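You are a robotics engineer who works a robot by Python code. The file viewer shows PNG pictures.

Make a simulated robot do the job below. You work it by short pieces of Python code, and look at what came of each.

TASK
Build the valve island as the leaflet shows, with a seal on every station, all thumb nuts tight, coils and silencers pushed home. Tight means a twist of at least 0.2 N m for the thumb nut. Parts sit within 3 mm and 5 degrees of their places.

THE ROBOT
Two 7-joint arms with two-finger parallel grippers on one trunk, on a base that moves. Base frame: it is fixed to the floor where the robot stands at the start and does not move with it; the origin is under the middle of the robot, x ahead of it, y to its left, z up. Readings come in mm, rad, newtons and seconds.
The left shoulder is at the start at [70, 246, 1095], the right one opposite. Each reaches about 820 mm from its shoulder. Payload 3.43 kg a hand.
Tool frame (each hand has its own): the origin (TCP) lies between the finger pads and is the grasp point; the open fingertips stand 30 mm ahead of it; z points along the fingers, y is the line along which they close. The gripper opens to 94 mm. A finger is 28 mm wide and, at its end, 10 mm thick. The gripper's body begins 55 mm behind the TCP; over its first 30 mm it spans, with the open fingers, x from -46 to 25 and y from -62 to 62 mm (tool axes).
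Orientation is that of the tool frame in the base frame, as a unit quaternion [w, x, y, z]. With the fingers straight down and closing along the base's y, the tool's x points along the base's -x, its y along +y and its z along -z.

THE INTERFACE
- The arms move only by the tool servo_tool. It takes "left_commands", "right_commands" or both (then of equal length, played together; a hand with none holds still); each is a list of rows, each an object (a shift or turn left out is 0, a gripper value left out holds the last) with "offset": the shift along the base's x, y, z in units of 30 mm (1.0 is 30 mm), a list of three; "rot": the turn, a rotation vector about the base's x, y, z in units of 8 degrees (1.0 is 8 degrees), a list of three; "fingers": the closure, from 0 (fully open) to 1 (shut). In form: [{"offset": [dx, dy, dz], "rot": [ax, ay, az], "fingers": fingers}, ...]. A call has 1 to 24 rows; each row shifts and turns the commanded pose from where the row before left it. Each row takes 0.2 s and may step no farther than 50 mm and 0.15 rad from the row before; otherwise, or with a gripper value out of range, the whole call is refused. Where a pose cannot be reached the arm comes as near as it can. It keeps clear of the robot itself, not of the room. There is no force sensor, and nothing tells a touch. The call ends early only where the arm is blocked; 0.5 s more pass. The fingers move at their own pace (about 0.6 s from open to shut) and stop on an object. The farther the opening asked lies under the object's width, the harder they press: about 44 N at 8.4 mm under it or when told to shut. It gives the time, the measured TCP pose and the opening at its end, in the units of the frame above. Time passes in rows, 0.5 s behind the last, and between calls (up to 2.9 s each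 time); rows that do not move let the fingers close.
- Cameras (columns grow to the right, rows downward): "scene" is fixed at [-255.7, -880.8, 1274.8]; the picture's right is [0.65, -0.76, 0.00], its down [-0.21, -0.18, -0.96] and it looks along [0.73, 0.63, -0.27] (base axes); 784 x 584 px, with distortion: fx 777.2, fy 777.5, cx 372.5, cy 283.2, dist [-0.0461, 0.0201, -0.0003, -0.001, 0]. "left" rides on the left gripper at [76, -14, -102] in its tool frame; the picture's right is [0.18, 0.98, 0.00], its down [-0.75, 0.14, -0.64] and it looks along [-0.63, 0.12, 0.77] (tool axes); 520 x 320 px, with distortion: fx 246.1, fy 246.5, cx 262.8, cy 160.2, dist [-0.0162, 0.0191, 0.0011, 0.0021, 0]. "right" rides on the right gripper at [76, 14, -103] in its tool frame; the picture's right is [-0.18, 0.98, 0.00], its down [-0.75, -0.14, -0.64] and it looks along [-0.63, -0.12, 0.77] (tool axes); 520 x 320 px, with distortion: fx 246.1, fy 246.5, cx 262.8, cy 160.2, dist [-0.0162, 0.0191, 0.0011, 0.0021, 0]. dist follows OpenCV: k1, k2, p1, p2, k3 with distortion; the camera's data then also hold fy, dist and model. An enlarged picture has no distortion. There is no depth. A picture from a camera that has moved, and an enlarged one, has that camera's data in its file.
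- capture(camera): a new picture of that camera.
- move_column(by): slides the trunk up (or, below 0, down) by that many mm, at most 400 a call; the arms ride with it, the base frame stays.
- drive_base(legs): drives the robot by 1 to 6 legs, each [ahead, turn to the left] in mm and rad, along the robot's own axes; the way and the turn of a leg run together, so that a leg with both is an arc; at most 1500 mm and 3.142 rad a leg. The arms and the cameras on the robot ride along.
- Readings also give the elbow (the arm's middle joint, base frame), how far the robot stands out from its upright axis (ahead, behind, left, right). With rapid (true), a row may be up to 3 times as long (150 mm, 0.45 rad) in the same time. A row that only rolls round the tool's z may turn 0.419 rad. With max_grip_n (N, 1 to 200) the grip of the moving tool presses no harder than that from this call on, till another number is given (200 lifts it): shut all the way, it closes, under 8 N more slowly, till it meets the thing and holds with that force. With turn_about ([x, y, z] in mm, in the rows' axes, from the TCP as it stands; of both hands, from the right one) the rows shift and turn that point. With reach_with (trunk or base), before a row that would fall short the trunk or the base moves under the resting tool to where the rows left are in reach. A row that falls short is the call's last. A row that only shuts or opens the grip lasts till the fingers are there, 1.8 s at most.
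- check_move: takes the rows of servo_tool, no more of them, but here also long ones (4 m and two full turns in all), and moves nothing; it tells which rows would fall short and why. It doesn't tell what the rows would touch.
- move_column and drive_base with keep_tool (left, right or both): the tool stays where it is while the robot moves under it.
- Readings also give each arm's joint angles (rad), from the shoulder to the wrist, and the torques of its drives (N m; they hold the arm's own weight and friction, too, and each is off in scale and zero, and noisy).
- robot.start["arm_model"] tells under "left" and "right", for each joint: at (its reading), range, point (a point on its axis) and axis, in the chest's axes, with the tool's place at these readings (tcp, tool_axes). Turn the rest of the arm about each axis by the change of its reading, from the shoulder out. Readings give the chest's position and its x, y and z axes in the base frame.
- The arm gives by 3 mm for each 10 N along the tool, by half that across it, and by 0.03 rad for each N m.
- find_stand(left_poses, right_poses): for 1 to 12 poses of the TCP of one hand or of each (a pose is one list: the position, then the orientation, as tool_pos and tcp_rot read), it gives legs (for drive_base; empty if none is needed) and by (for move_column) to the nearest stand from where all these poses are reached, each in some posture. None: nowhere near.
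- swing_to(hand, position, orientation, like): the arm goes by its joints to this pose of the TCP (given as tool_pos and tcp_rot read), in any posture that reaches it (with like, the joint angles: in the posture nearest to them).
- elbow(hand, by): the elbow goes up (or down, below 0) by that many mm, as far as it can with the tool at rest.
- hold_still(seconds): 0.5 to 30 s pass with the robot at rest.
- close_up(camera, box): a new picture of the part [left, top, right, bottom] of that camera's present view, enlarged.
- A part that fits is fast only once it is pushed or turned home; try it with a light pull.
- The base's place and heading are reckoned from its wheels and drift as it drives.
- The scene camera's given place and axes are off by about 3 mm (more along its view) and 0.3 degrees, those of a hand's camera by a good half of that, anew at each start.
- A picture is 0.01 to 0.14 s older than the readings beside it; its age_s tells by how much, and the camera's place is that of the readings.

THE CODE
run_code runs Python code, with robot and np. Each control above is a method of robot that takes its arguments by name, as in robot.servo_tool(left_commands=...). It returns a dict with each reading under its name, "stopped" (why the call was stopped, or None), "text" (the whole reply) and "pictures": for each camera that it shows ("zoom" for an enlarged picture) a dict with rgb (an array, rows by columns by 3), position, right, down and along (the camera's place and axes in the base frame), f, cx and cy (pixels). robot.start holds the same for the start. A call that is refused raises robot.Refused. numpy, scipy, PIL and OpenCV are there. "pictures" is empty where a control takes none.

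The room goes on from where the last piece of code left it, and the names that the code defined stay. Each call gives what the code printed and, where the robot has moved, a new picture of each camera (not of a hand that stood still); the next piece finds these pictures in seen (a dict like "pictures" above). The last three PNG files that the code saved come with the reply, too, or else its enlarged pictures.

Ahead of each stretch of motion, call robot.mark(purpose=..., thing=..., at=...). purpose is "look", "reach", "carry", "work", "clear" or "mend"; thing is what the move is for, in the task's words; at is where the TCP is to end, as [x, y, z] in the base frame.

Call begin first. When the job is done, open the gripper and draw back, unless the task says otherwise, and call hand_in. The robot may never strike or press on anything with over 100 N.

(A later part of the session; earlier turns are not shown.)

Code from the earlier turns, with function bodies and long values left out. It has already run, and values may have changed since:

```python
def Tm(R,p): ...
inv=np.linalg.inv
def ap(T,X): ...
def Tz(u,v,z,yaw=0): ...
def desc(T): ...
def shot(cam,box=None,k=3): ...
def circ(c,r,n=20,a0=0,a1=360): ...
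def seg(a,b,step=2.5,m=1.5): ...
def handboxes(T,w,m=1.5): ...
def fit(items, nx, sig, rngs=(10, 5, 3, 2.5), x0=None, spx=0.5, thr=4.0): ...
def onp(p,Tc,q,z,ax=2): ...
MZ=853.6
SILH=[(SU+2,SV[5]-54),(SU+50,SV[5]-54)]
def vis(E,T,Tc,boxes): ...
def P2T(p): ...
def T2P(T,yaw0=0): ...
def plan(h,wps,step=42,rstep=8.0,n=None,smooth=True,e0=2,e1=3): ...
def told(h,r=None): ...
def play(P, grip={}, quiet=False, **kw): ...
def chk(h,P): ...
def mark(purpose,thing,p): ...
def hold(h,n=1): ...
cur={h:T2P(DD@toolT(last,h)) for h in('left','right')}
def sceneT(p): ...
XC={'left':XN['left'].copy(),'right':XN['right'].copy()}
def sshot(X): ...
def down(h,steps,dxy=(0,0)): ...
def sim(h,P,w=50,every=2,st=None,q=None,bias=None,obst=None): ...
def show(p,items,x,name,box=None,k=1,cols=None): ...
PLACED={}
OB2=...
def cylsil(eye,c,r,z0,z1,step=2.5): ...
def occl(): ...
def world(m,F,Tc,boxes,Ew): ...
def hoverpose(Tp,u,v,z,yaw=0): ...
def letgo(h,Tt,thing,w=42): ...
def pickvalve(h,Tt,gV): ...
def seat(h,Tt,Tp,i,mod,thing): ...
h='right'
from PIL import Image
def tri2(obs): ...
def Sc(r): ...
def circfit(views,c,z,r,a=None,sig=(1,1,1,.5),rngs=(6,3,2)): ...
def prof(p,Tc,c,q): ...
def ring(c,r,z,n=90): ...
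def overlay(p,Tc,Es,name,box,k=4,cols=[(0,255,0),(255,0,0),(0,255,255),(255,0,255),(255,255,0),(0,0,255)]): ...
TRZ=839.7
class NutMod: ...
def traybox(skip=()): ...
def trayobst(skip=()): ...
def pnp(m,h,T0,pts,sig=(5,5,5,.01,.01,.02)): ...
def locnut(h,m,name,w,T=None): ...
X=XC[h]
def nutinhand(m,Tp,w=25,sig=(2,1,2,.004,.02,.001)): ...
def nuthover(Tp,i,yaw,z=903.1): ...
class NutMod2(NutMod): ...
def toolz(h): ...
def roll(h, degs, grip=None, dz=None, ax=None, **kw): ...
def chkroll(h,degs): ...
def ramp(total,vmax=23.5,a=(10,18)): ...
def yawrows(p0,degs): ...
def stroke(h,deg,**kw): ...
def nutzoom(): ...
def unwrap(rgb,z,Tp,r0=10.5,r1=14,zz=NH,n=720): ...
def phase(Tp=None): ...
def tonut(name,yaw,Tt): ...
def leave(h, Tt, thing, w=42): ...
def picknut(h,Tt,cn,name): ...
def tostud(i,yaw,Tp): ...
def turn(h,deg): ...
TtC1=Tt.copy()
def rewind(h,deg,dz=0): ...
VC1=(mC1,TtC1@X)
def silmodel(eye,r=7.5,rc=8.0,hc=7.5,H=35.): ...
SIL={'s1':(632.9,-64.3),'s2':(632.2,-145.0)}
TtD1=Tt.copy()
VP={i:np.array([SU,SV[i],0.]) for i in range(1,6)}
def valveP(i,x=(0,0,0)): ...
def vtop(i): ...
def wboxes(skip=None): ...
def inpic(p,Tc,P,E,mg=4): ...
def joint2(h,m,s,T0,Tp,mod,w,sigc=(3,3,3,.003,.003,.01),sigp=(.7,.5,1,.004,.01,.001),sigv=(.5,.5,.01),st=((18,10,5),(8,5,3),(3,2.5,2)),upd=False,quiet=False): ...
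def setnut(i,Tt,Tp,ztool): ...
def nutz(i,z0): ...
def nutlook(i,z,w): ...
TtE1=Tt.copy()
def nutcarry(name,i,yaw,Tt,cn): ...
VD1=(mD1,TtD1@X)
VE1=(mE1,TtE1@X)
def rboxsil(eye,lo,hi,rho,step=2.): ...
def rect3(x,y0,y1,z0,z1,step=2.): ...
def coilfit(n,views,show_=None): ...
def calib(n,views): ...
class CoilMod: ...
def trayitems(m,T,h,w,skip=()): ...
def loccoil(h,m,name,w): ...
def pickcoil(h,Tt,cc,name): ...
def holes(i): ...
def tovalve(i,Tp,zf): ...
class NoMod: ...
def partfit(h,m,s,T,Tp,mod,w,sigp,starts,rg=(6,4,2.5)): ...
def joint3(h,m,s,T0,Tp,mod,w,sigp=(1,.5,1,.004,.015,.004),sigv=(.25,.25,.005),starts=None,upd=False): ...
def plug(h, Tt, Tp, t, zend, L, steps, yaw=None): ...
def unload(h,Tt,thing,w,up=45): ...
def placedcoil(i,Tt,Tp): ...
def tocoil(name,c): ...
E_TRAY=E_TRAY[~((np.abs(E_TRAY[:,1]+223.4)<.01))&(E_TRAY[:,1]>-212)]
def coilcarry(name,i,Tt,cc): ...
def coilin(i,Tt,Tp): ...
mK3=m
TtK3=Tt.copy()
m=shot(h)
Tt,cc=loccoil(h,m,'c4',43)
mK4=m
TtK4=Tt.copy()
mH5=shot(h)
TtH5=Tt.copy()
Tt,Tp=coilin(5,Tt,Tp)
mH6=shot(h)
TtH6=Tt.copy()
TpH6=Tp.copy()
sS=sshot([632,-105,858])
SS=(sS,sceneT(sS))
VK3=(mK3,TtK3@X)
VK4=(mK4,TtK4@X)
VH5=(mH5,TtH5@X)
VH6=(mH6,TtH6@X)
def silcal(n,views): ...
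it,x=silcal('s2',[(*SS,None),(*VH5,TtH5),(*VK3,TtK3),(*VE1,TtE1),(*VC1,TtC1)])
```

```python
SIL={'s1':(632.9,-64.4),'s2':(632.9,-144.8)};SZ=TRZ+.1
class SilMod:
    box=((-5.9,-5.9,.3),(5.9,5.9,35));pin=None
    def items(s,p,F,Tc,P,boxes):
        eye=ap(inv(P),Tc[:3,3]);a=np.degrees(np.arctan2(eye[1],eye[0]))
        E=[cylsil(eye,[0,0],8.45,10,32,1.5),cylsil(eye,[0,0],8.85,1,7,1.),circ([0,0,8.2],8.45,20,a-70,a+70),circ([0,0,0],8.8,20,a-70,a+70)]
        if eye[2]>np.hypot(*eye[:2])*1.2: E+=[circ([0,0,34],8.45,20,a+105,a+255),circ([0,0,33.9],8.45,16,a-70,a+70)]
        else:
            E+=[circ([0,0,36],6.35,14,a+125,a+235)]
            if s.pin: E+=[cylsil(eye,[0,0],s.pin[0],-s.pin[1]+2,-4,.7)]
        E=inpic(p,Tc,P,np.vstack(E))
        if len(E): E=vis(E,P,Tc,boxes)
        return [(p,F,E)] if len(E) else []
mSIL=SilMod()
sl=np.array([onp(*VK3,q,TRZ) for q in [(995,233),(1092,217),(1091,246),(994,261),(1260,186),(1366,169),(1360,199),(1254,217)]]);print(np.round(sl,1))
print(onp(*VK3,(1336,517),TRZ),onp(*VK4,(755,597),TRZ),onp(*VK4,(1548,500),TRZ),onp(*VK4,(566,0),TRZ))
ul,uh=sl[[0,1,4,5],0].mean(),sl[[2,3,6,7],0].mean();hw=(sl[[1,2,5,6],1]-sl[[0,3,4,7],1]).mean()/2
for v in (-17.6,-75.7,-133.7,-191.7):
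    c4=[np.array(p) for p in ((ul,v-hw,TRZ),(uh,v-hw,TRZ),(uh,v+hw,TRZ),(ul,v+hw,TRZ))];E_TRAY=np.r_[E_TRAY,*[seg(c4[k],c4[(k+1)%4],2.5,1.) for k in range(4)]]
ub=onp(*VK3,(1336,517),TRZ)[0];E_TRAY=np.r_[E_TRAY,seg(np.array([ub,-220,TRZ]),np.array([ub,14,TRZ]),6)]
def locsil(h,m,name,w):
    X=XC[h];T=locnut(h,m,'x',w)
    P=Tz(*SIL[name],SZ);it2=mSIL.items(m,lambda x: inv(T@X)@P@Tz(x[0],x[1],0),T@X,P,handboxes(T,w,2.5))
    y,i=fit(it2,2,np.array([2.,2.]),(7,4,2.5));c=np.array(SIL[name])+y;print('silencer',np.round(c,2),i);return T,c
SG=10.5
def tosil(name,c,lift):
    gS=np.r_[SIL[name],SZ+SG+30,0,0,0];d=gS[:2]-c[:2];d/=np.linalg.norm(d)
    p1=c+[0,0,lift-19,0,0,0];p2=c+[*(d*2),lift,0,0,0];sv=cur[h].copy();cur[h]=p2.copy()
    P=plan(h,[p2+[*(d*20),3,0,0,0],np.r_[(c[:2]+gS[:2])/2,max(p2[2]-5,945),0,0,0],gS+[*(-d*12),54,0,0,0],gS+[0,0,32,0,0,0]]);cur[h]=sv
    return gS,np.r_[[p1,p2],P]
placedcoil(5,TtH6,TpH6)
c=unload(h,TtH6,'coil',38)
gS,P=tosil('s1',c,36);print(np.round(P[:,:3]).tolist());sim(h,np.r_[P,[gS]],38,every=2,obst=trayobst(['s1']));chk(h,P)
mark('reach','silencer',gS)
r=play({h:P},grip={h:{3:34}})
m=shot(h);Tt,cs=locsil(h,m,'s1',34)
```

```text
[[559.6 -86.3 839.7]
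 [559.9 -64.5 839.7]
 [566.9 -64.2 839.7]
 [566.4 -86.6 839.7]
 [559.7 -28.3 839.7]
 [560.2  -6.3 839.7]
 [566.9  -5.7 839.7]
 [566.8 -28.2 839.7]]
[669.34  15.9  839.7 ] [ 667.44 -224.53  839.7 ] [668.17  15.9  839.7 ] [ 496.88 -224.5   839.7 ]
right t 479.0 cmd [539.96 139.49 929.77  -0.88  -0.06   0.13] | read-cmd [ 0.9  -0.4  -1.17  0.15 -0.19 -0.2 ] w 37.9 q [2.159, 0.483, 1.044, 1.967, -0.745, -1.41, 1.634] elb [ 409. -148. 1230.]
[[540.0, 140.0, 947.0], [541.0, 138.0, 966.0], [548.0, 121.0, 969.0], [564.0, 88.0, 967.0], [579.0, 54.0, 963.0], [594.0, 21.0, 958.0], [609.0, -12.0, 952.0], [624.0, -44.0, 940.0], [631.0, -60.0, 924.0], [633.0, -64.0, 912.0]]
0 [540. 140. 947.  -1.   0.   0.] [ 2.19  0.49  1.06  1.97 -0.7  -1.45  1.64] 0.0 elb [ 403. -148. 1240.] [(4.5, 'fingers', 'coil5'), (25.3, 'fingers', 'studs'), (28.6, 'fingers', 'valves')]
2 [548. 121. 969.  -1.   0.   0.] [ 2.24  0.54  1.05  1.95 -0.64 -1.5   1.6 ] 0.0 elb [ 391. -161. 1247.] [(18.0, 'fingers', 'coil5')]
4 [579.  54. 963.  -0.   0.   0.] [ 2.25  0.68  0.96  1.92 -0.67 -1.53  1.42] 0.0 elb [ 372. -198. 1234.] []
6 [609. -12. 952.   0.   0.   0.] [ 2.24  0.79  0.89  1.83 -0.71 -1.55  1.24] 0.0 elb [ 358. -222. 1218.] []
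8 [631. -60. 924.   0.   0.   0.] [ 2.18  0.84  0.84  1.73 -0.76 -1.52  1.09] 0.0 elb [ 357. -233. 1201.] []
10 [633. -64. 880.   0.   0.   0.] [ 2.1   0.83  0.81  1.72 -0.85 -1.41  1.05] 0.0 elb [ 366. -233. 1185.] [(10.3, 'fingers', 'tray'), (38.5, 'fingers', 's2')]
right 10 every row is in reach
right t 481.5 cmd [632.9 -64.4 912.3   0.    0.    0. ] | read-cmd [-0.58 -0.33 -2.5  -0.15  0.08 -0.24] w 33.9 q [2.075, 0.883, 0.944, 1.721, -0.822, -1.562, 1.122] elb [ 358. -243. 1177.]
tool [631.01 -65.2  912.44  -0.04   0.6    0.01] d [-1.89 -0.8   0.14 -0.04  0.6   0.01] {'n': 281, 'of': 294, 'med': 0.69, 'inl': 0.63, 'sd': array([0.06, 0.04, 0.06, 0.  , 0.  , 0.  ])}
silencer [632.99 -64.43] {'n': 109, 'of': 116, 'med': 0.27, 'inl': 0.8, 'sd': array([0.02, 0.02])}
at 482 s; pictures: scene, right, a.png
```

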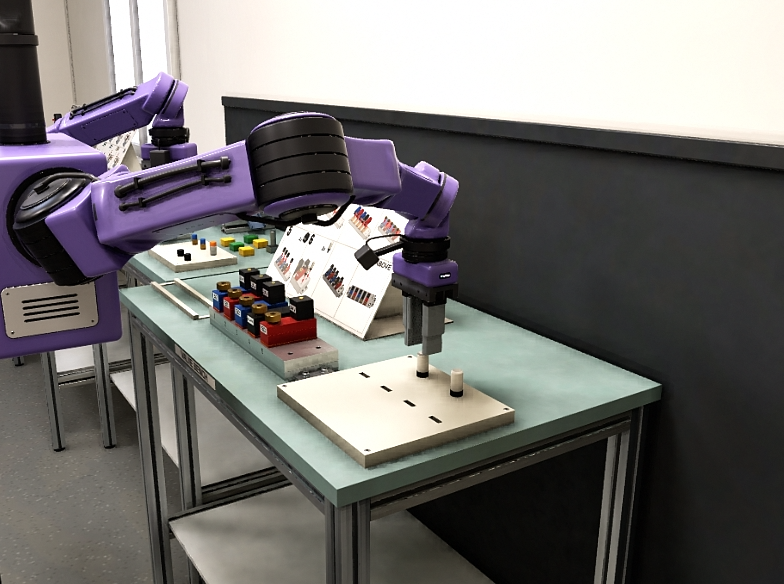

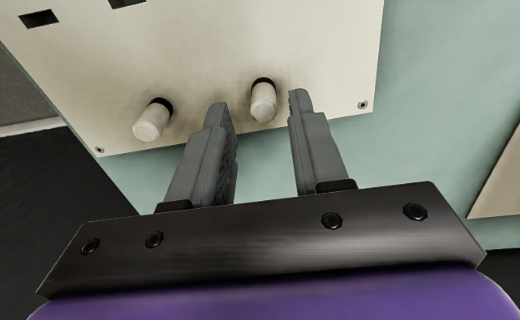

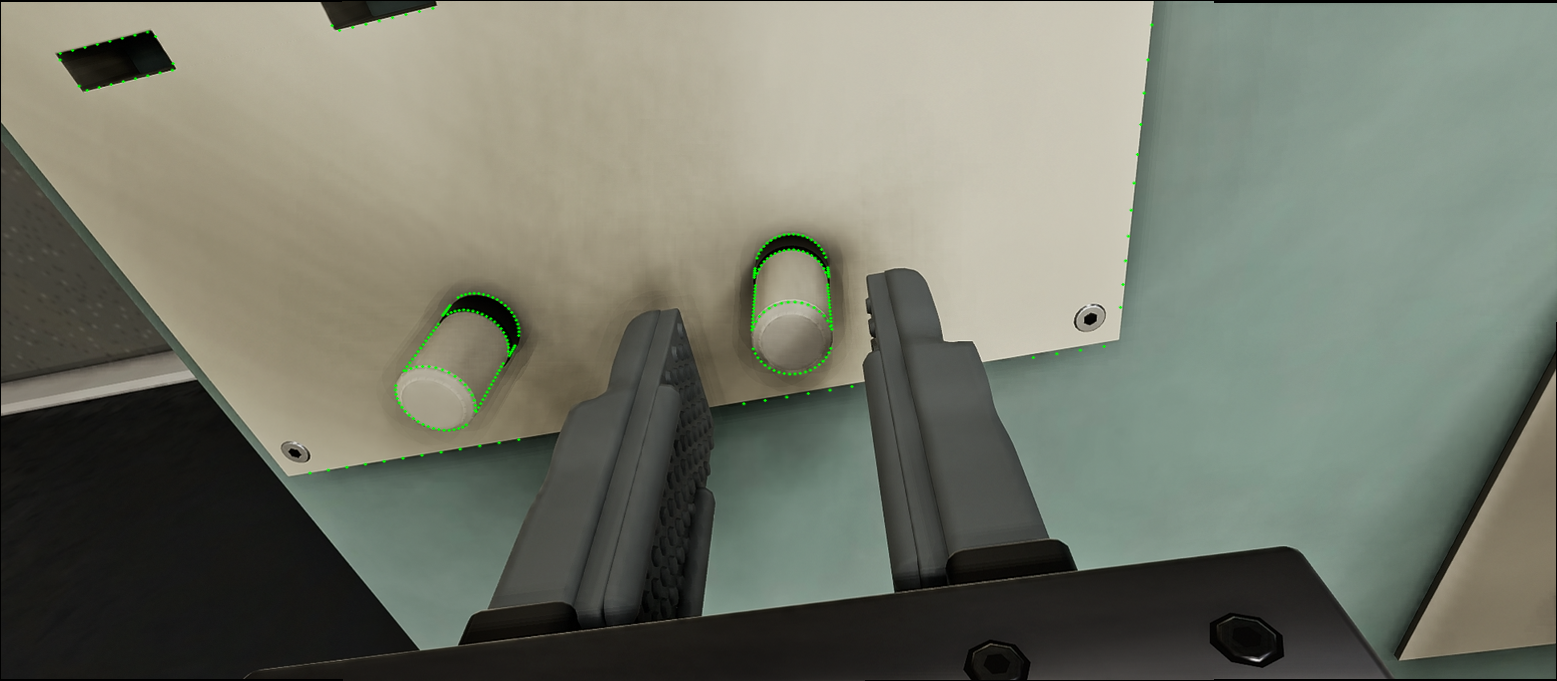

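```python
print(SILH)
def silcarry(name,t,Tt,cs,zf):
    cur[h]=T2P(Tt,cur[h][3]);g=cur[h].copy();g[2]=SZ+SG+30+.5;g[:2]+=cs-ap(Tt,[0,-.3,25])[:2]
    play({h:np.array([g+[0,0,20,0,0,0],g+[0,0,7,0,0,0],g])},quiet=True)
    r=play({h:hold(h)},grip={h:{0:0}});assert 13.5<r[h+'_grip_width']<18.5 and not r['stopped'];SIL.pop(name)
    Tp=Tm(np.diag([-1.,1,-1]),[0,-.35,SG+30])
    hp=hoverpose(Tp,t[0],t[1],zf,0);hp[4:]=g[4:]*.5;d=hp[:2]-g[:2];d/=np.linalg.norm(d)
    p1=g+[0,0,8,0,0,0];p2=g+[0,0,26,0,0,0];cur[h]=p2.copy()
    P=plan(h,[p2+[*(d*10),20,0,0,0],np.r_[(g[:2]+hp[:2])/2,hp[2]+16,(g[3:]+hp[3:])/2],hp+[*(-d*10),11,0,0,0],hp],e0=1);cur[h]=g.copy();P=np.r_[[p1,p2],P]
    print(np.round(P[:,:3]).tolist());sim(h,P,17,every=2,obst=trayobst());chk(h,P)
    mark('carry','silencer',np.r_[hp[:2],MZ+Tp[2,3],0,0,0])
    r=play({h:P});print(r[h+'_joint torques'])
    m=shot(h);s=sshot([t[0],t[1],875])
    return m,s,Tp
m,s,Tp=silcarry('s1',(541.8,86),Tt,cs,MZ+24)
Tt,Tp=joint3(h,m,s,P2T(told(h)+[.4,.3,1,0,0,0]),Tp,mSIL,16.5,sigp=(1,.4,1,.004,.02,.001));Image.fromarray(s['rgb']).save('c.png')
```

```text
[(493.8, 86.0), (541.8, 86.0)]
right t 483.3 cmd [632.73 -64.13 880.8   -0.04   0.6    0.01] | read-cmd [ 2.3  -0.91 -1.9  -0.11 -0.64 -0.23] w 15.4 q [2.005, 0.871, 0.942, 1.705, -0.888, -1.494, 1.101] elb [ 365. -240. 1166.]
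[[633.0, -64.0, 889.0], [633.0, -64.0, 907.0], [619.0, -42.0, 930.0], [599.0, -9.0, 934.0], [579.0, 24.0, 934.0], [559.0, 58.0, 932.0], [546.0, 79.0, 928.0], [542.0, 86.0, 918.0]]
0 [633. -64. 889.  -0.   1.   0.] [ 2.03  0.89  0.94  1.73 -0.89 -1.51  1.12] 0.0 elb [ 361. -243. 1168.] [(18.7, 'fingers', 'tray')]
2 [619. -42. 930.  -0.   1.   0.] [ 2.11  0.88  0.97  1.8  -0.8  -1.6   1.22] 0.0 elb [ 355. -242. 1185.] []
4 [579.  24. 934.  -0.   0.   0.] [ 2.13  0.81  1.02  1.95 -0.8  -1.58  1.43] 0.0 elb [ 367. -227. 1196.] []
6 [546.  79. 928.   0.   0.   0.] [ 2.11  0.71  1.08  2.04 -0.82 -1.53  1.59] 0.0 elb [ 386. -204. 1203.] [(23.5, 'fingers', 'coil5'), (24.2, 'fingers', 'valves'), (39.7, 'fingers', 'studs')]
7 [542.  86. 918.   0.   0.   0.] [ 2.08  0.69  1.08  2.05 -0.85 -1.5   1.61] 0.0 elb [ 391. -200. 1200.] [(15.2, 'fingers', 'coil5'), (15.2, 'fingers', 'valves'), (31.5, 'fingers', 'studs'), (34.0, 'fingers', 'man')]
right 8 every row is in reach
right t 485.5 cmd [541.8   86.35 918.1    0.     0.3    0.  ] | read-cmd [ 2.46  0.54 -1.6  -0.15 -0.58 -0.31] w 15.4 q [2.145, 0.656, 1.004, 2.035, -0.819, -1.436, 1.56] elb [ 390. -194. 1214.]
[14.02, -0.02, 8.61, -3.39, -0.02, 0.25, 0.0]
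starts [(0.8, 1.5, -0.3, 39.4), (0.8, 1.5, -0.3, 39.4), (0.8, 1.5, -0.3, 39.4), (0.79, 1.5, -0.3, 39.4)]
tool [544.19  86.36 917.88  -0.04  -0.22  -0.42] vs told [-0.08 -0.53  1.38  0.11  0.06 -0.11]
in hand [  1.52  -0.34  39.47 179.91   0.14 180.  ] {'n': 263, 'of': 278, 'med': 0.31, 'inl': 0.91, 'sd': array([0.05, 0.03, 0.05])}
valves [[491.85, 347.61, -0.16], [491.8, 295.43, -0.41], [491.07, 244.0, -0.31], [491.4, 192.06, 0.33], [491.29, 139.97, -0.9]]
PART [542.51  86.3  878.42   0.33   0.08  -0.04]
at 485 s; pictures: scene, right, a.png, b.png, c.png
```

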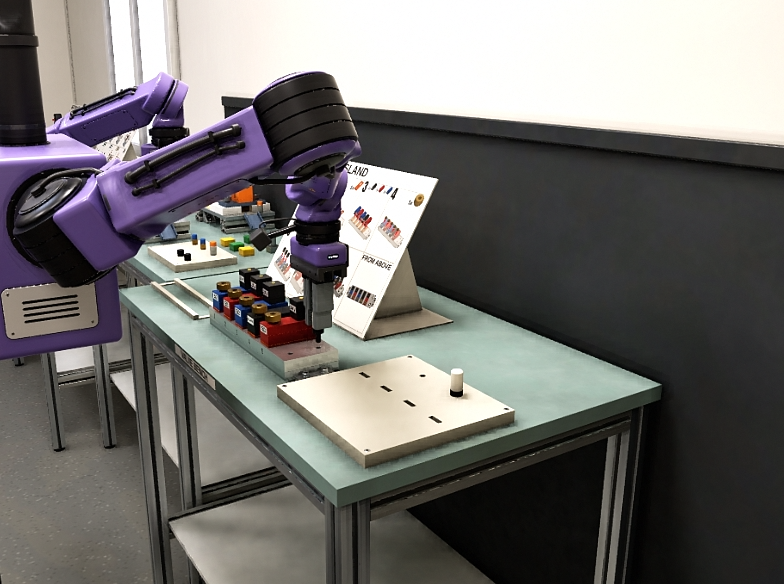

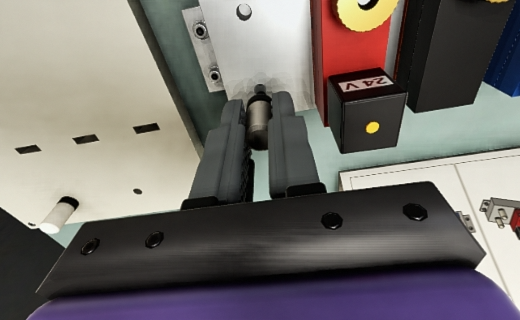

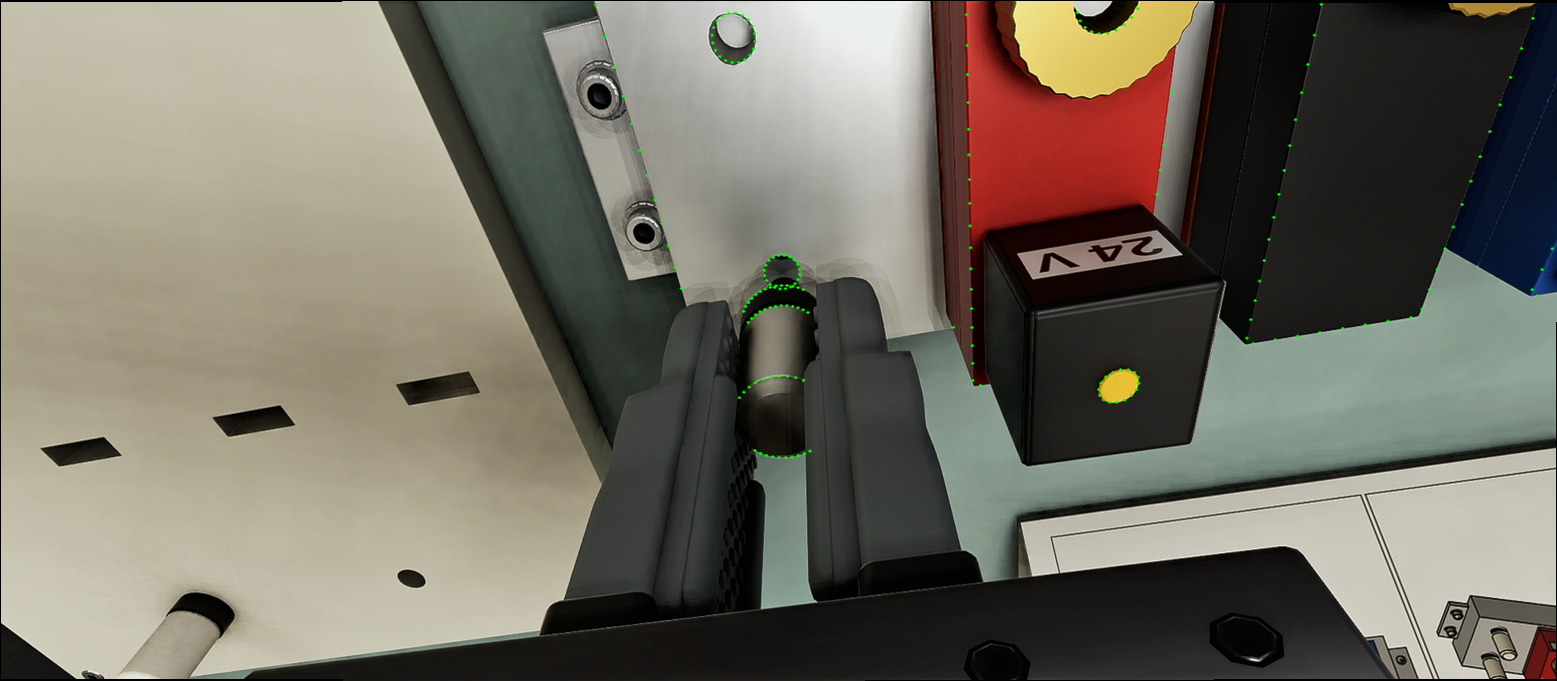

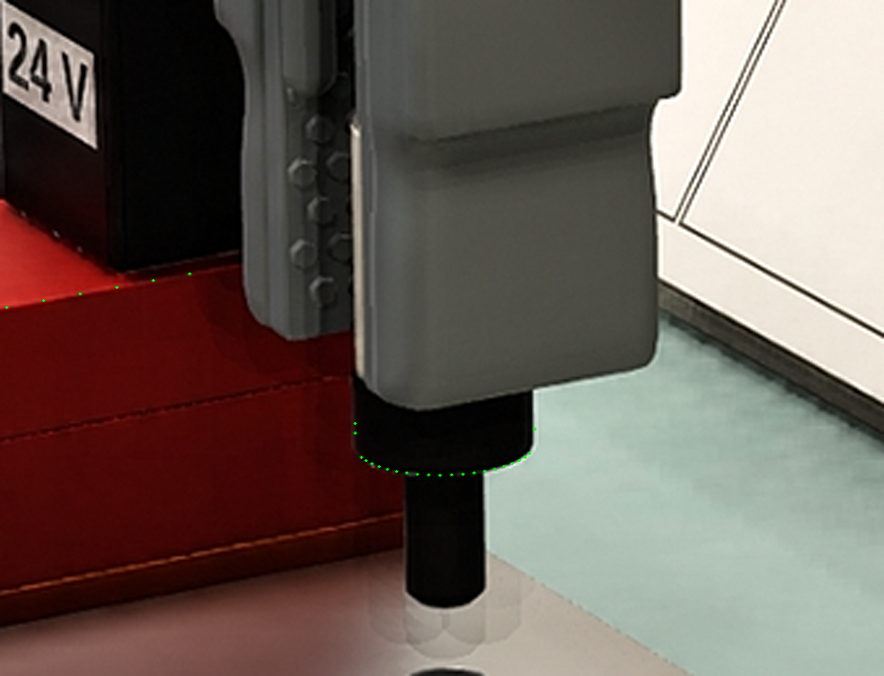

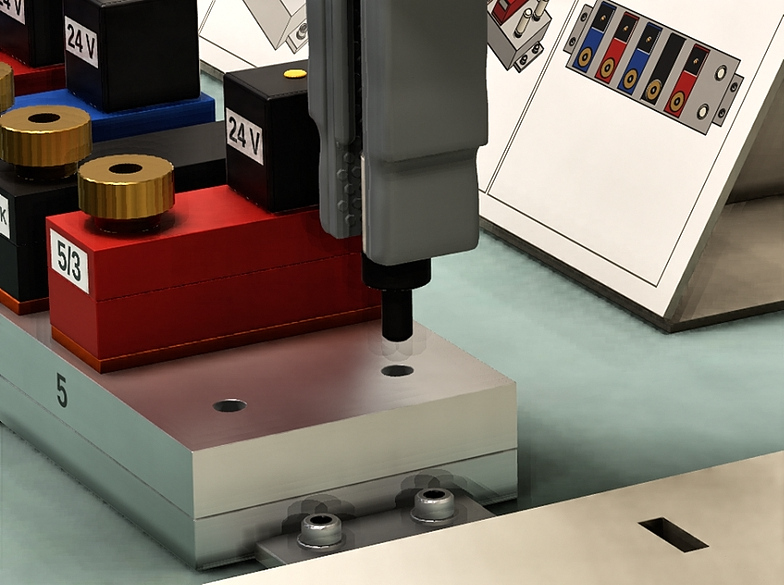

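```python
mSIL.pin=(4.0,15.)
Tt,Tp=joint3(h,m,s,Tt,Tp,mSIL,16.5,sigp=(1,.4,1,.004,.02,.001),starts=[(0,0,0)])
P=Tt@Tp;Ts=sceneT(s)
overlay(s,Ts,[np.c_[ap(P,circ([0,0,-16],3.,30)[:,:3])],np.c_[ap(P,circ([0,0,-15],4,30)[:,:3])],circ([541.8,86,MZ],4.15,30)],'c.png',(360,290,440,390),9)
for c0 in SILH: print(circfit([(s,Ts),VH5,VH6],c0,MZ,4.15,sig=(1,1,.3,.3)))
print(circfit([(s,Ts),(m,Tt@X)],SILH[1],MZ,4.15,a=[(0,360),(100,260)],sig=(1,1,.1,.1)))
```

```text
starts [(0.76, 1.5, -0.3, 39.4)]
tool [544.17  86.34 917.91  -0.02  -0.21  -0.45] vs told [-0.09 -0.55  1.41  0.14  0.07 -0.14]
in hand [  1.53  -0.33  39.49 179.93   0.1  180.  ] {'n': 285, 'of': 302, 'med': 0.36, 'inl': 0.91, 'sd': array([0.05, 0.03, 0.05])}
valves [[491.85, 347.61, -0.16], [491.8, 295.43, -0.41], [491.12, 243.85, -0.6], [491.4, 192.09, 0.36], [491.29, 139.96, -0.88]]
PART [542.5   86.32 878.43   0.38   0.11  -0.02]
(array([493.66,  85.88, 853.59,   4.29]), {'n': 144, 'of': 144, 'med': 0.34, 'inl': 0.97, 'sd': array([0.02, 0.02, 0.03, 0.01])})
(array([541.71,  85.81, 853.61,   4.22]), {'n': 144, 'of': 144, 'med': 0.1, 'inl': 1.0, 'sd': array([0.02, 0.02, 0.02, 0.01])})
(array([541.79,  85.84, 853.59,   4.13]), {'n': 60, 'of': 60, 'med': 0.18, 'inl': 1.0, 'sd': array([0.04, 0.03, 0.03, 0.03])})
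at 485 s; pictures: a.png, b.png, c.png
```

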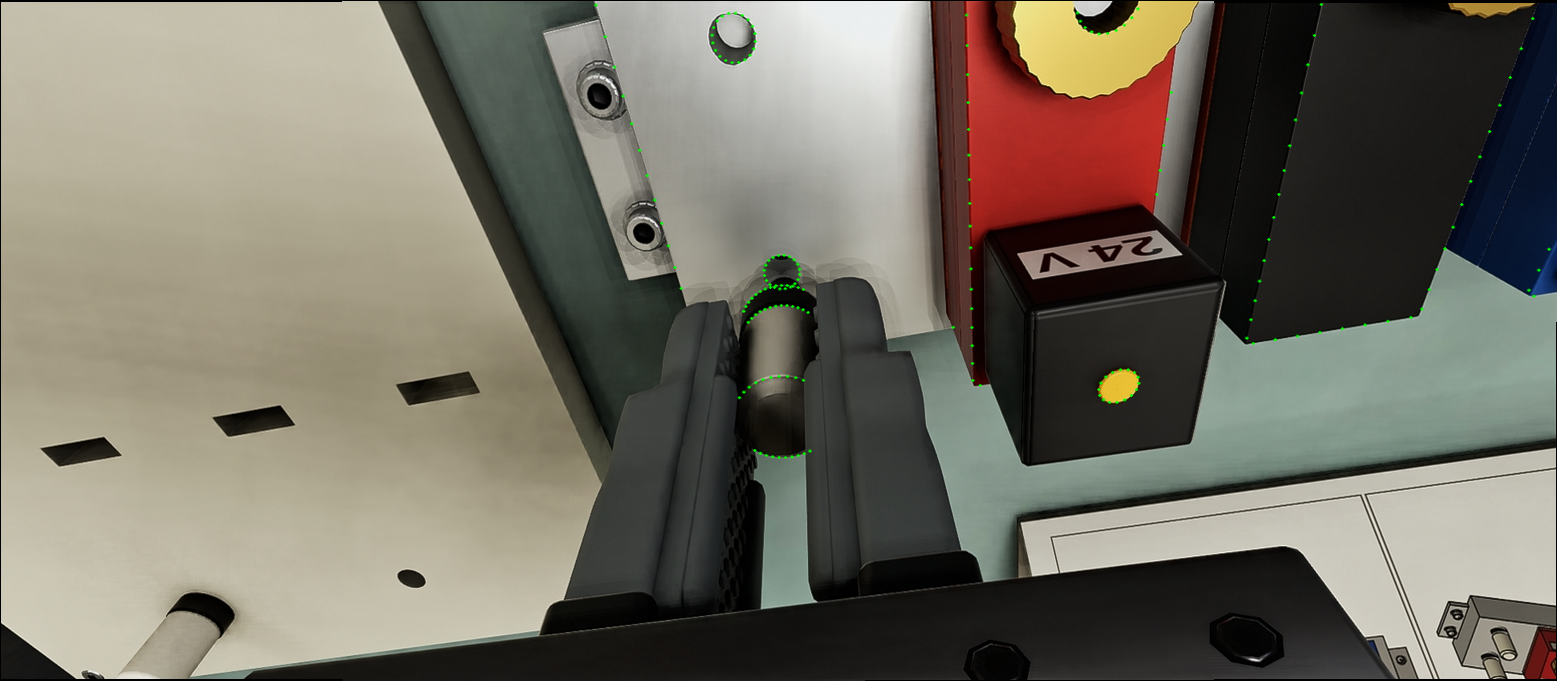

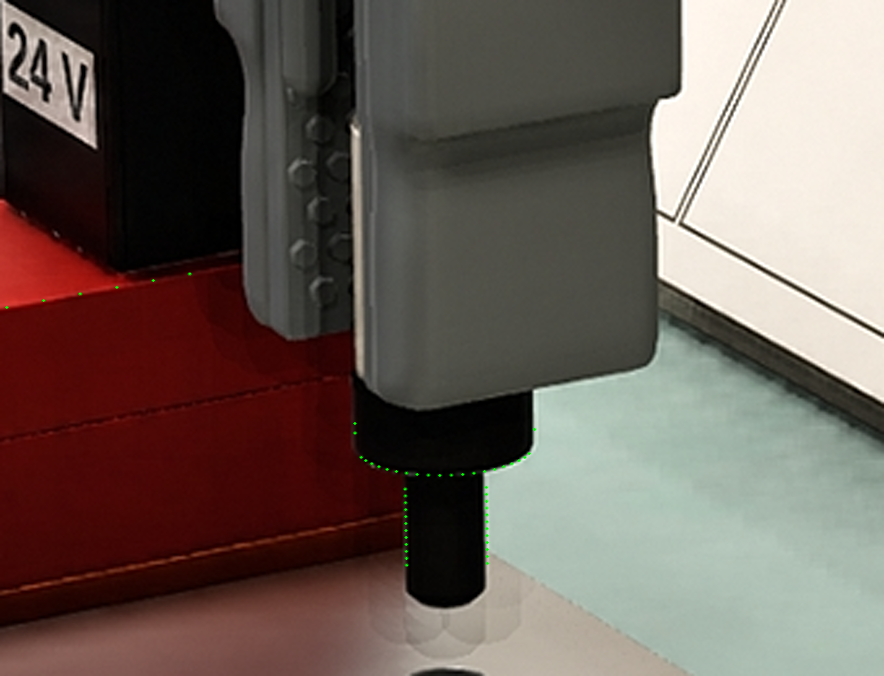

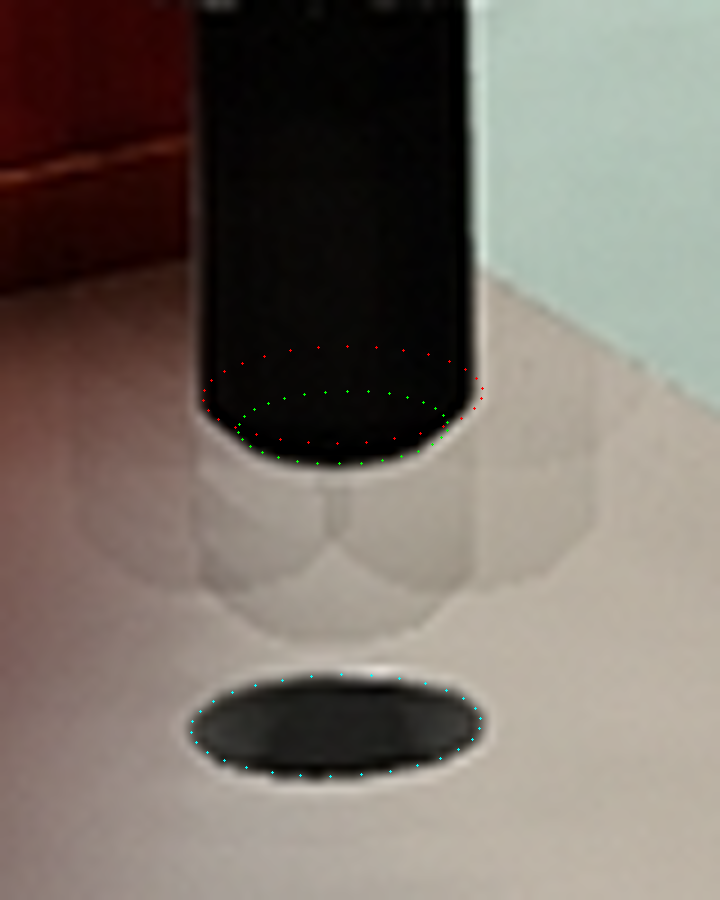

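```python
mSIL.pin=(4.0,16.)
t=np.array([541.85,85.85,MZ])
off=T2P(Tt,0)-told(h);off[3:]=0
r=plug(h,Tt,Tp,t,MZ+16-6,16,(3,3,2.5,2))
m=shot(h);s=sshot([t[0],t[1],870])
Tt,Tp=joint3(h,m,s,P2T(told(h)+off),Tp,mSIL,16.5,sigp=(1,.4,1,.004,.02,.001))
```

```text
right t 486.8 cmd [543.55  85.77 903.08  -0.02  -0.21  -0.45] | read-cmd [ 0.28  0.47  1.52 -0.14 -0.07  0.14] w 15.4 q [2.124, 0.649, 0.984, 2.037, -0.857, -1.403, 1.557] elb [ 391. -194. 1209.]
[12.95, -1.35, 6.98, -2.89, 0.0, 0.36, 0.02]
starts [(0.85, 1.5, -0.3, 39.6), (0.85, 1.5, -0.3, 39.5), (0.85, 1.5, -0.3, 39.5), (0.83, 1.5, -0.3, 39.6)]
tool [543.42  85.82 904.45  -0.34  -0.24  -0.24] vs told [-0.42 -0.42 -0.15 -0.18  0.04  0.07]
in hand [   1.45   -0.21   39.6  -179.83    0.13  180.  ] {'n': 274, 'of': 288, 'med': 0.32, 'inl': 0.86, 'sd': array([0.05, 0.03, 0.05])}
valves [[491.85, 347.61, -0.16], [491.8, 295.32, -0.51], [491.19, 243.78, -0.68], [491.62, 192.2, 0.06], [491.29, 139.83, -0.78]]
PART [541.81  85.78 864.86   0.41   0.11  -0.34]
at 487 s; pictures: scene, right, a.png, b.png
```

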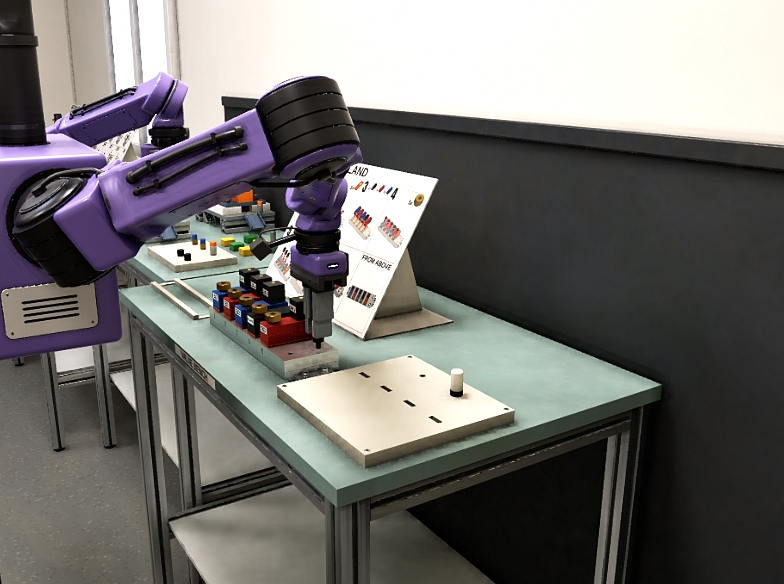

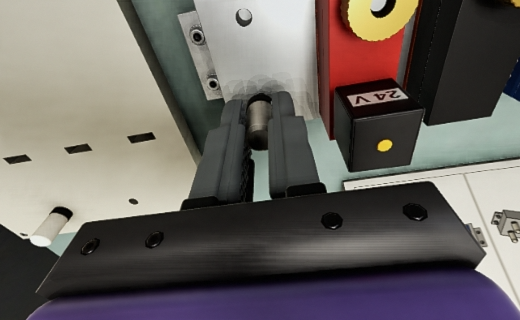

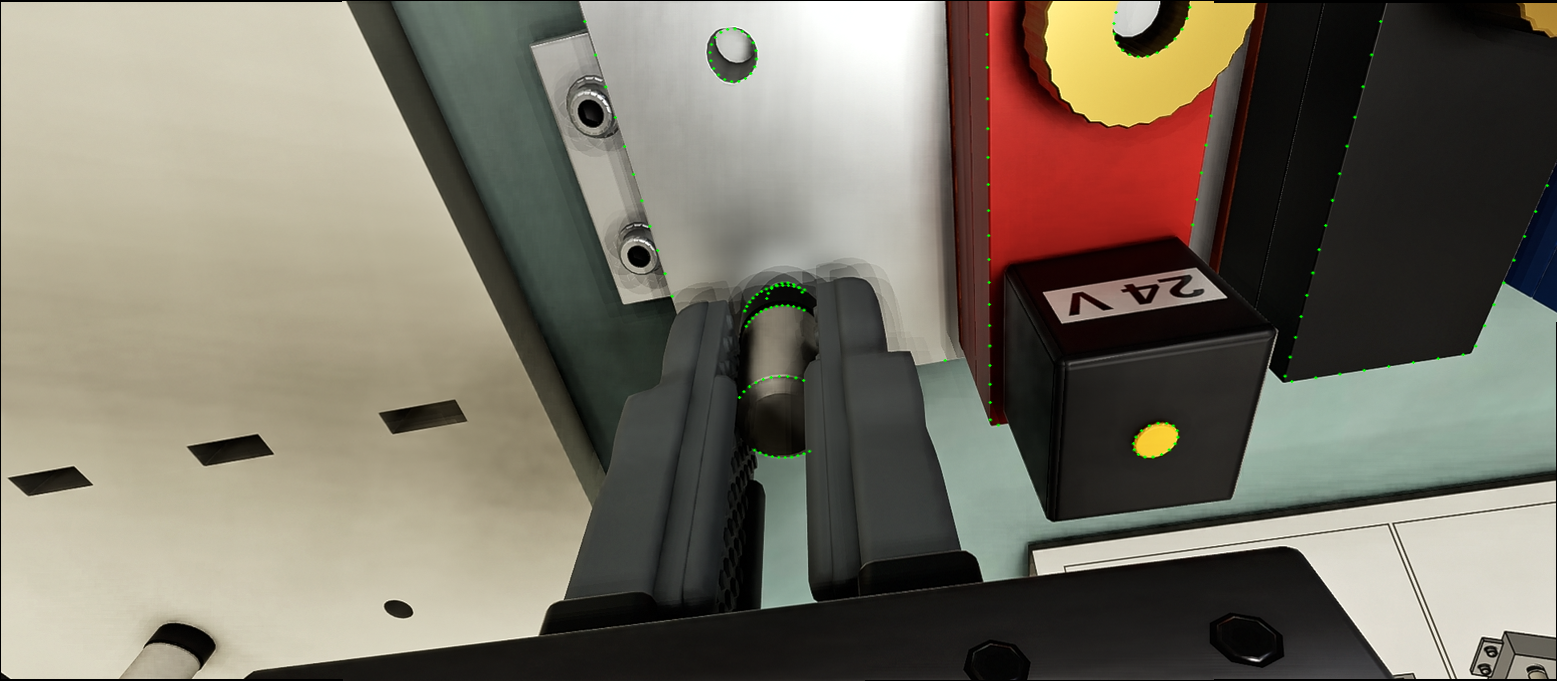

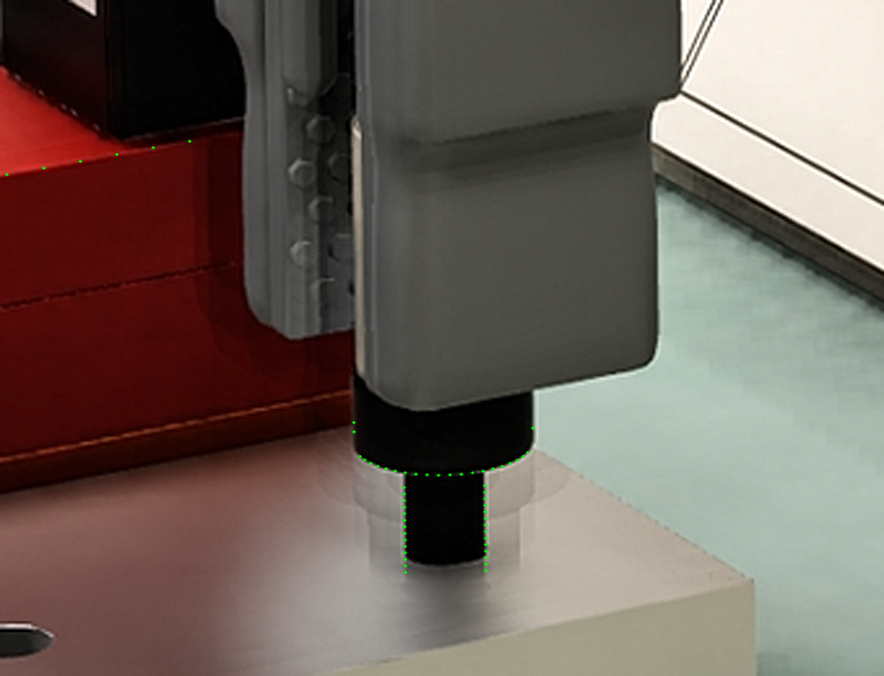

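```python
def silpush(Tt,Tp,t,over=13):
    dz=cur[h][2]-(MZ+Tp[2,3]-over);mark('work','silencer',np.r_[cur[h][:2],MZ+Tp[2,3],0,0,0]);off=T2P(Tt,0)-told(h);off[3:]=0
    st=np.array([2.5,3,3,3,3,3,2.5,1.5]);r=play({h:down(h,st*dz/st.sum())});print(r[h+'_joint torques'])
    m=shot(h);s=sshot([t[0],t[1],865])
    return joint3(h,m,s,P2T(told(h)+off),Tp,mSIL,16.5,sigp=(1,.4,1,.004,.02,.001),starts=[(0,0,d) for d in (-4,-3,-2,-1,0)])
mSIL.pin=None
Tt,Tp=silpush(Tt,Tp,t)
```

```text
right t 488.6 cmd [543.55  85.77 880.2   -0.02  -0.21  -0.45] | read-cmd [-1.37  0.38 11.5  -0.25  0.57  0.51] w 15.4 q [2.091, 0.641, 0.984, 2.032, -0.901, -1.389, 1.569] elb [ 398. -189. 1205.]
[2.89, -4.5, 0.93, -0.37, 0.32, 1.49, 0.02]
starts [(0.9, 1.5, -0.3, 39.5), (0.89, 1.5, -0.3, 39.5), (0.89, 1.5, -0.3, 39.5), (0.53, 2.6, -0.1, 36.9)]
tool [542.92  86.17 893.34  -0.51   0.33   0.35] vs told [ 0.74  0.02  1.64 -0.24 -0.03  0.29]
in hand [   1.53   -0.34   39.53 -179.96    0.06  180.  ] {'n': 241, 'of': 249, 'med': 0.2, 'inl': 0.9, 'sd': array([0.04, 0.03, 0.04])}
valves [[491.85, 347.61, -0.16], [491.8, 295.43, -0.41], [491.17, 243.74, -0.72], [491.68, 192.04, 0.02], [491.32, 139.87, -0.93]]
PART [541.62  85.59 853.8   -0.31  -0.4   -0.51]
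at 489 s; pictures: scene, right, a.png, b.png
```

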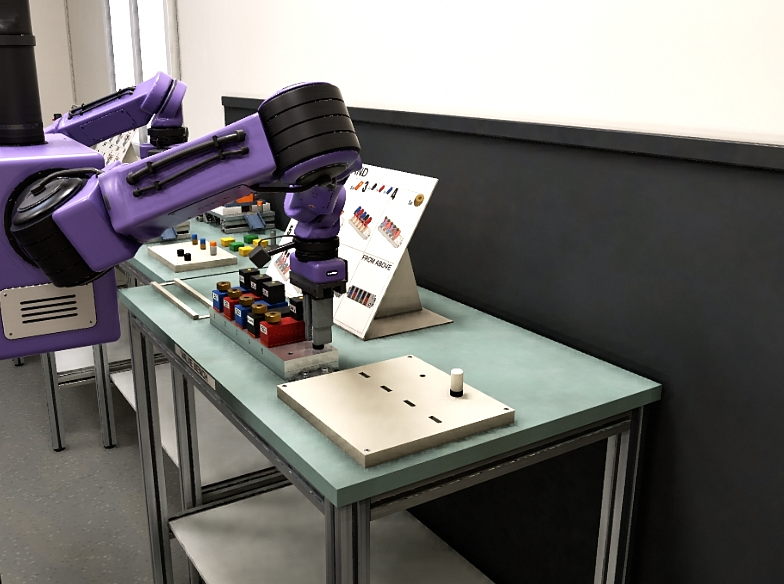

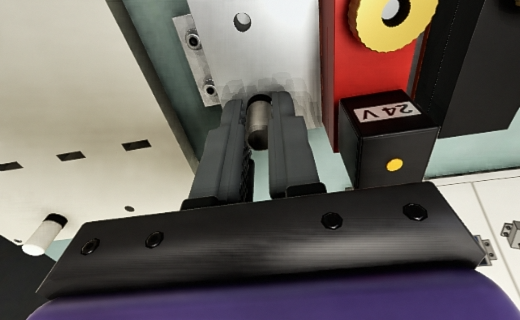

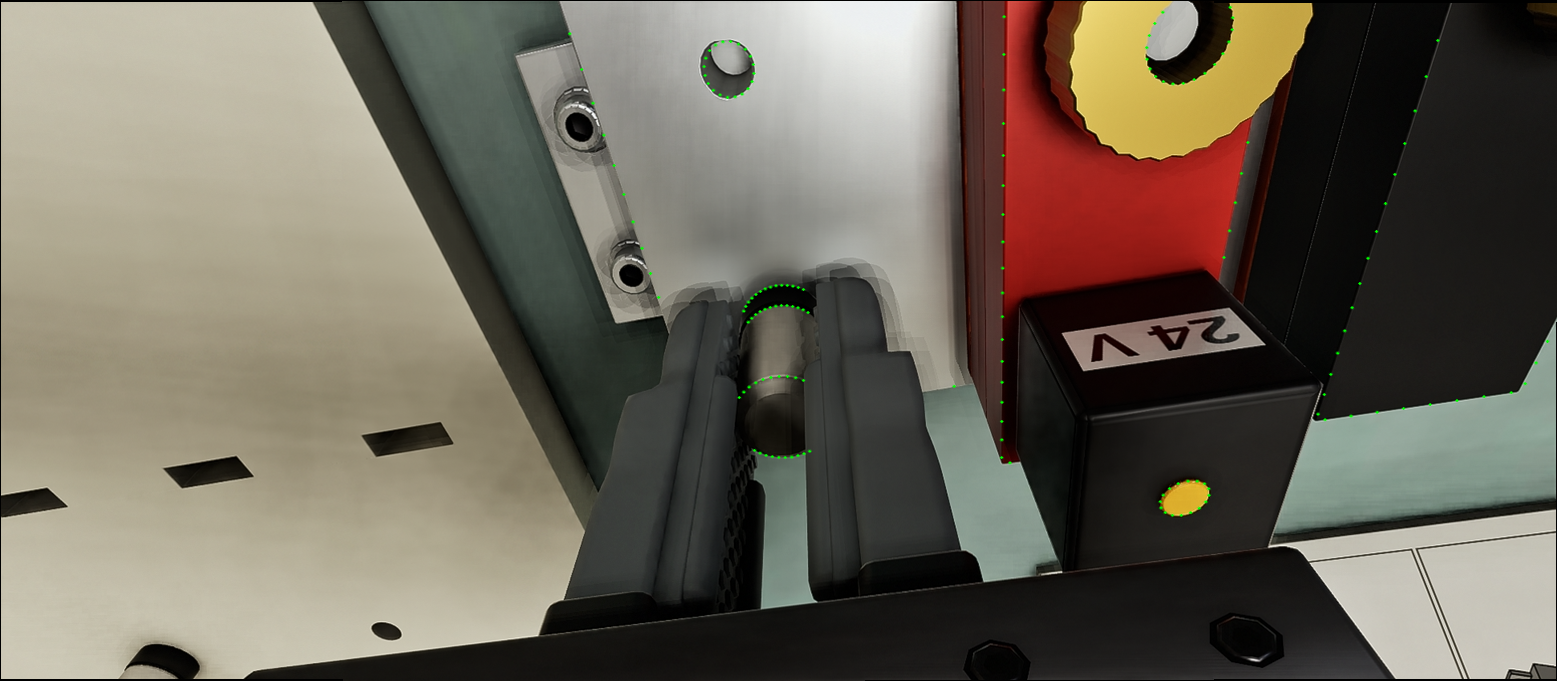

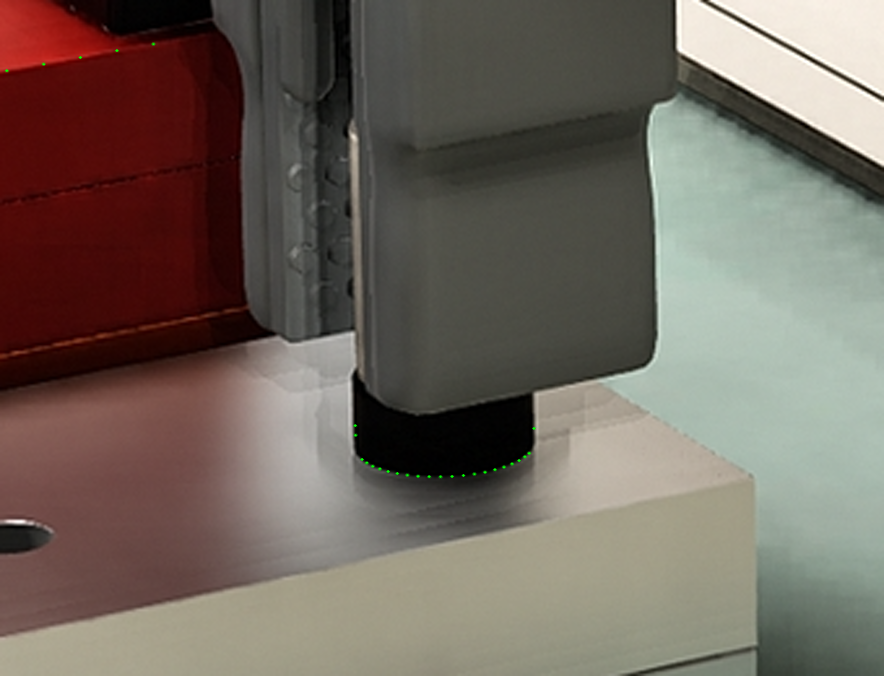

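```python
def placedsil(n,Tt,Tp):
    d=desc(Tt@Tp);P=Tz(d[0],d[1],MZ+.1);PLACED['sil'+n]=(mSIL,P);OB2['sil'+n]=(P,(-9,-9,0),(9,9,36))
placedsil('R',Tt,Tp)
c=unload(h,Tt,'silencer',28)
gS,P=tosil('s2',c,41);print(np.round(P[:,:3]).tolist());sim(h,np.r_[P,[gS]],28,every=1,obst=trayobst(['s2']));chk(h,P)
mark('reach','silencer',gS)
r=play({h:P},grip={h:{4:34}})
m=shot(h);Tt,cs=locsil(h,m,'s2',34)
```

```text
right t 489.7 cmd [543.55  85.77 892.64  -0.02  -0.21  -0.45] | read-cmd [ 0.55  1.28 -1.84 -0.14 -0.5   0.32] w 28.1 q [2.094, 0.642, 0.979, 2.03, -0.883, -1.389, 1.557] elb [ 398. -189. 1205.]
[[543.0, 86.0, 915.0], [544.0, 84.0, 934.0], [551.0, 66.0, 937.0], [565.0, 29.0, 941.0], [580.0, -9.0, 944.0], [594.0, -46.0, 945.0], [609.0, -83.0, 943.0], [623.0, -120.0, 938.0], [631.0, -140.0, 925.0], [633.0, -145.0, 912.0]]
0 [543.  86. 915.  -1.   0.   0.] [ 2.15  0.65  1.    2.04 -0.84 -1.43  1.58] 0.0 elb [ 389. -191. 1215.] [(4.6, 'fingers', 'silR'), (9.9, 'fingers', 'valves'), (10.1, 'fingers', 'coil5'), (28.3, 'fingers', 'studs')]
1 [544.  84. 934.  -1.   0.   0.] [ 2.18  0.66  1.01  2.04 -0.78 -1.47  1.57] 0.0 elb [ 383. -193. 1222.] [(14.3, 'fingers', 'silR'), (17.1, 'fingers', 'coil5'), (19.4, 'fingers', 'valves'), (31.3, 'fingers', 'studs')]
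2 [551.  66. 937.  -1.   0.   0.] [ 2.2   0.71  0.99  2.03 -0.78 -1.49  1.53] 0.0 elb [ 374. -204. 1220.] [(16.7, 'fingers', 'silR'), (34.2, 'fingers', 'coil5'), (35.4, 'fingers', 'valves')]
3 [565.  29. 941.  -0.   0.   0.] [ 2.22  0.79  0.95  2.   -0.77 -1.53  1.43] 0.0 elb [ 359. -222. 1215.] [(32.1, 'fingers', 'silR')]
4 [580.  -9. 944.  -0.   0.   0.] [ 2.24  0.86  0.91  1.95 -0.76 -1.57  1.32] 0.0 elb [ 346. -237. 1209.] []
5 [594. -46. 945.   0.   0.   0.] [ 2.25  0.92  0.88  1.89 -0.75 -1.6   1.22] 0.0 elb [ 335. -249. 1202.] []
6 [609. -83. 943.   0.   0.   0.] [ 2.25  0.96  0.85  1.81 -0.76 -1.62  1.12] 0.0 elb [ 328. -256. 1195.] []
7 [ 623. -120.  938.    0.    0.    0.] [ 2.23  0.98  0.82  1.72 -0.76 -1.63  1.01] 0.0 elb [ 325. -261. 1189.] []
8 [ 631. -140.  925.    0.    0.    0.] [ 2.2   0.99  0.81  1.67 -0.78 -1.6   0.94] 0.0 elb [ 326. -263. 1182.] []
9 [ 633. -145.  912.    0.    0.    0.] [ 2.18  0.99  0.8   1.65 -0.8  -1.57  0.92] 0.0 elb [ 328. -263. 1178.] []
10 [ 633. -145.  880.    0.    0.    0.] [ 2.11  0.99  0.79  1.65 -0.86 -1.48  0.89] 0.0 elb [ 334. -262. 1169.] [(10.3, 'fingers', 'tray')]
right 10 every row is in reach
right t 492.3 cmd [ 632.9 -144.8  912.3    0.     0.     0. ] | read-cmd [ 1.04  0.64 -4.5   0.42 -0.68 -0.71] w 34.5 q [2.068, 1.028, 0.939, 1.641, -0.824, -1.635, 0.946] elb [ 329. -270. 1161.]
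tool [ 630.75 -144.02  913.18   -0.46    0.23    0.31] d [-2.15  0.78  0.88 -0.46  0.23  0.31] {'n': 137, 'of': 151, 'med': 0.44, 'inl': 0.8, 'sd': array([0.12, 0.09, 0.19, 0.  , 0.  , 0.  ])}
silencer [ 633.02 -144.84] {'n': 104, 'of': 116, 'med': 0.49, 'inl': 0.75, 'sd': array([0.02, 0.02])}
at 492 s; pictures: scene, right, a.png
```

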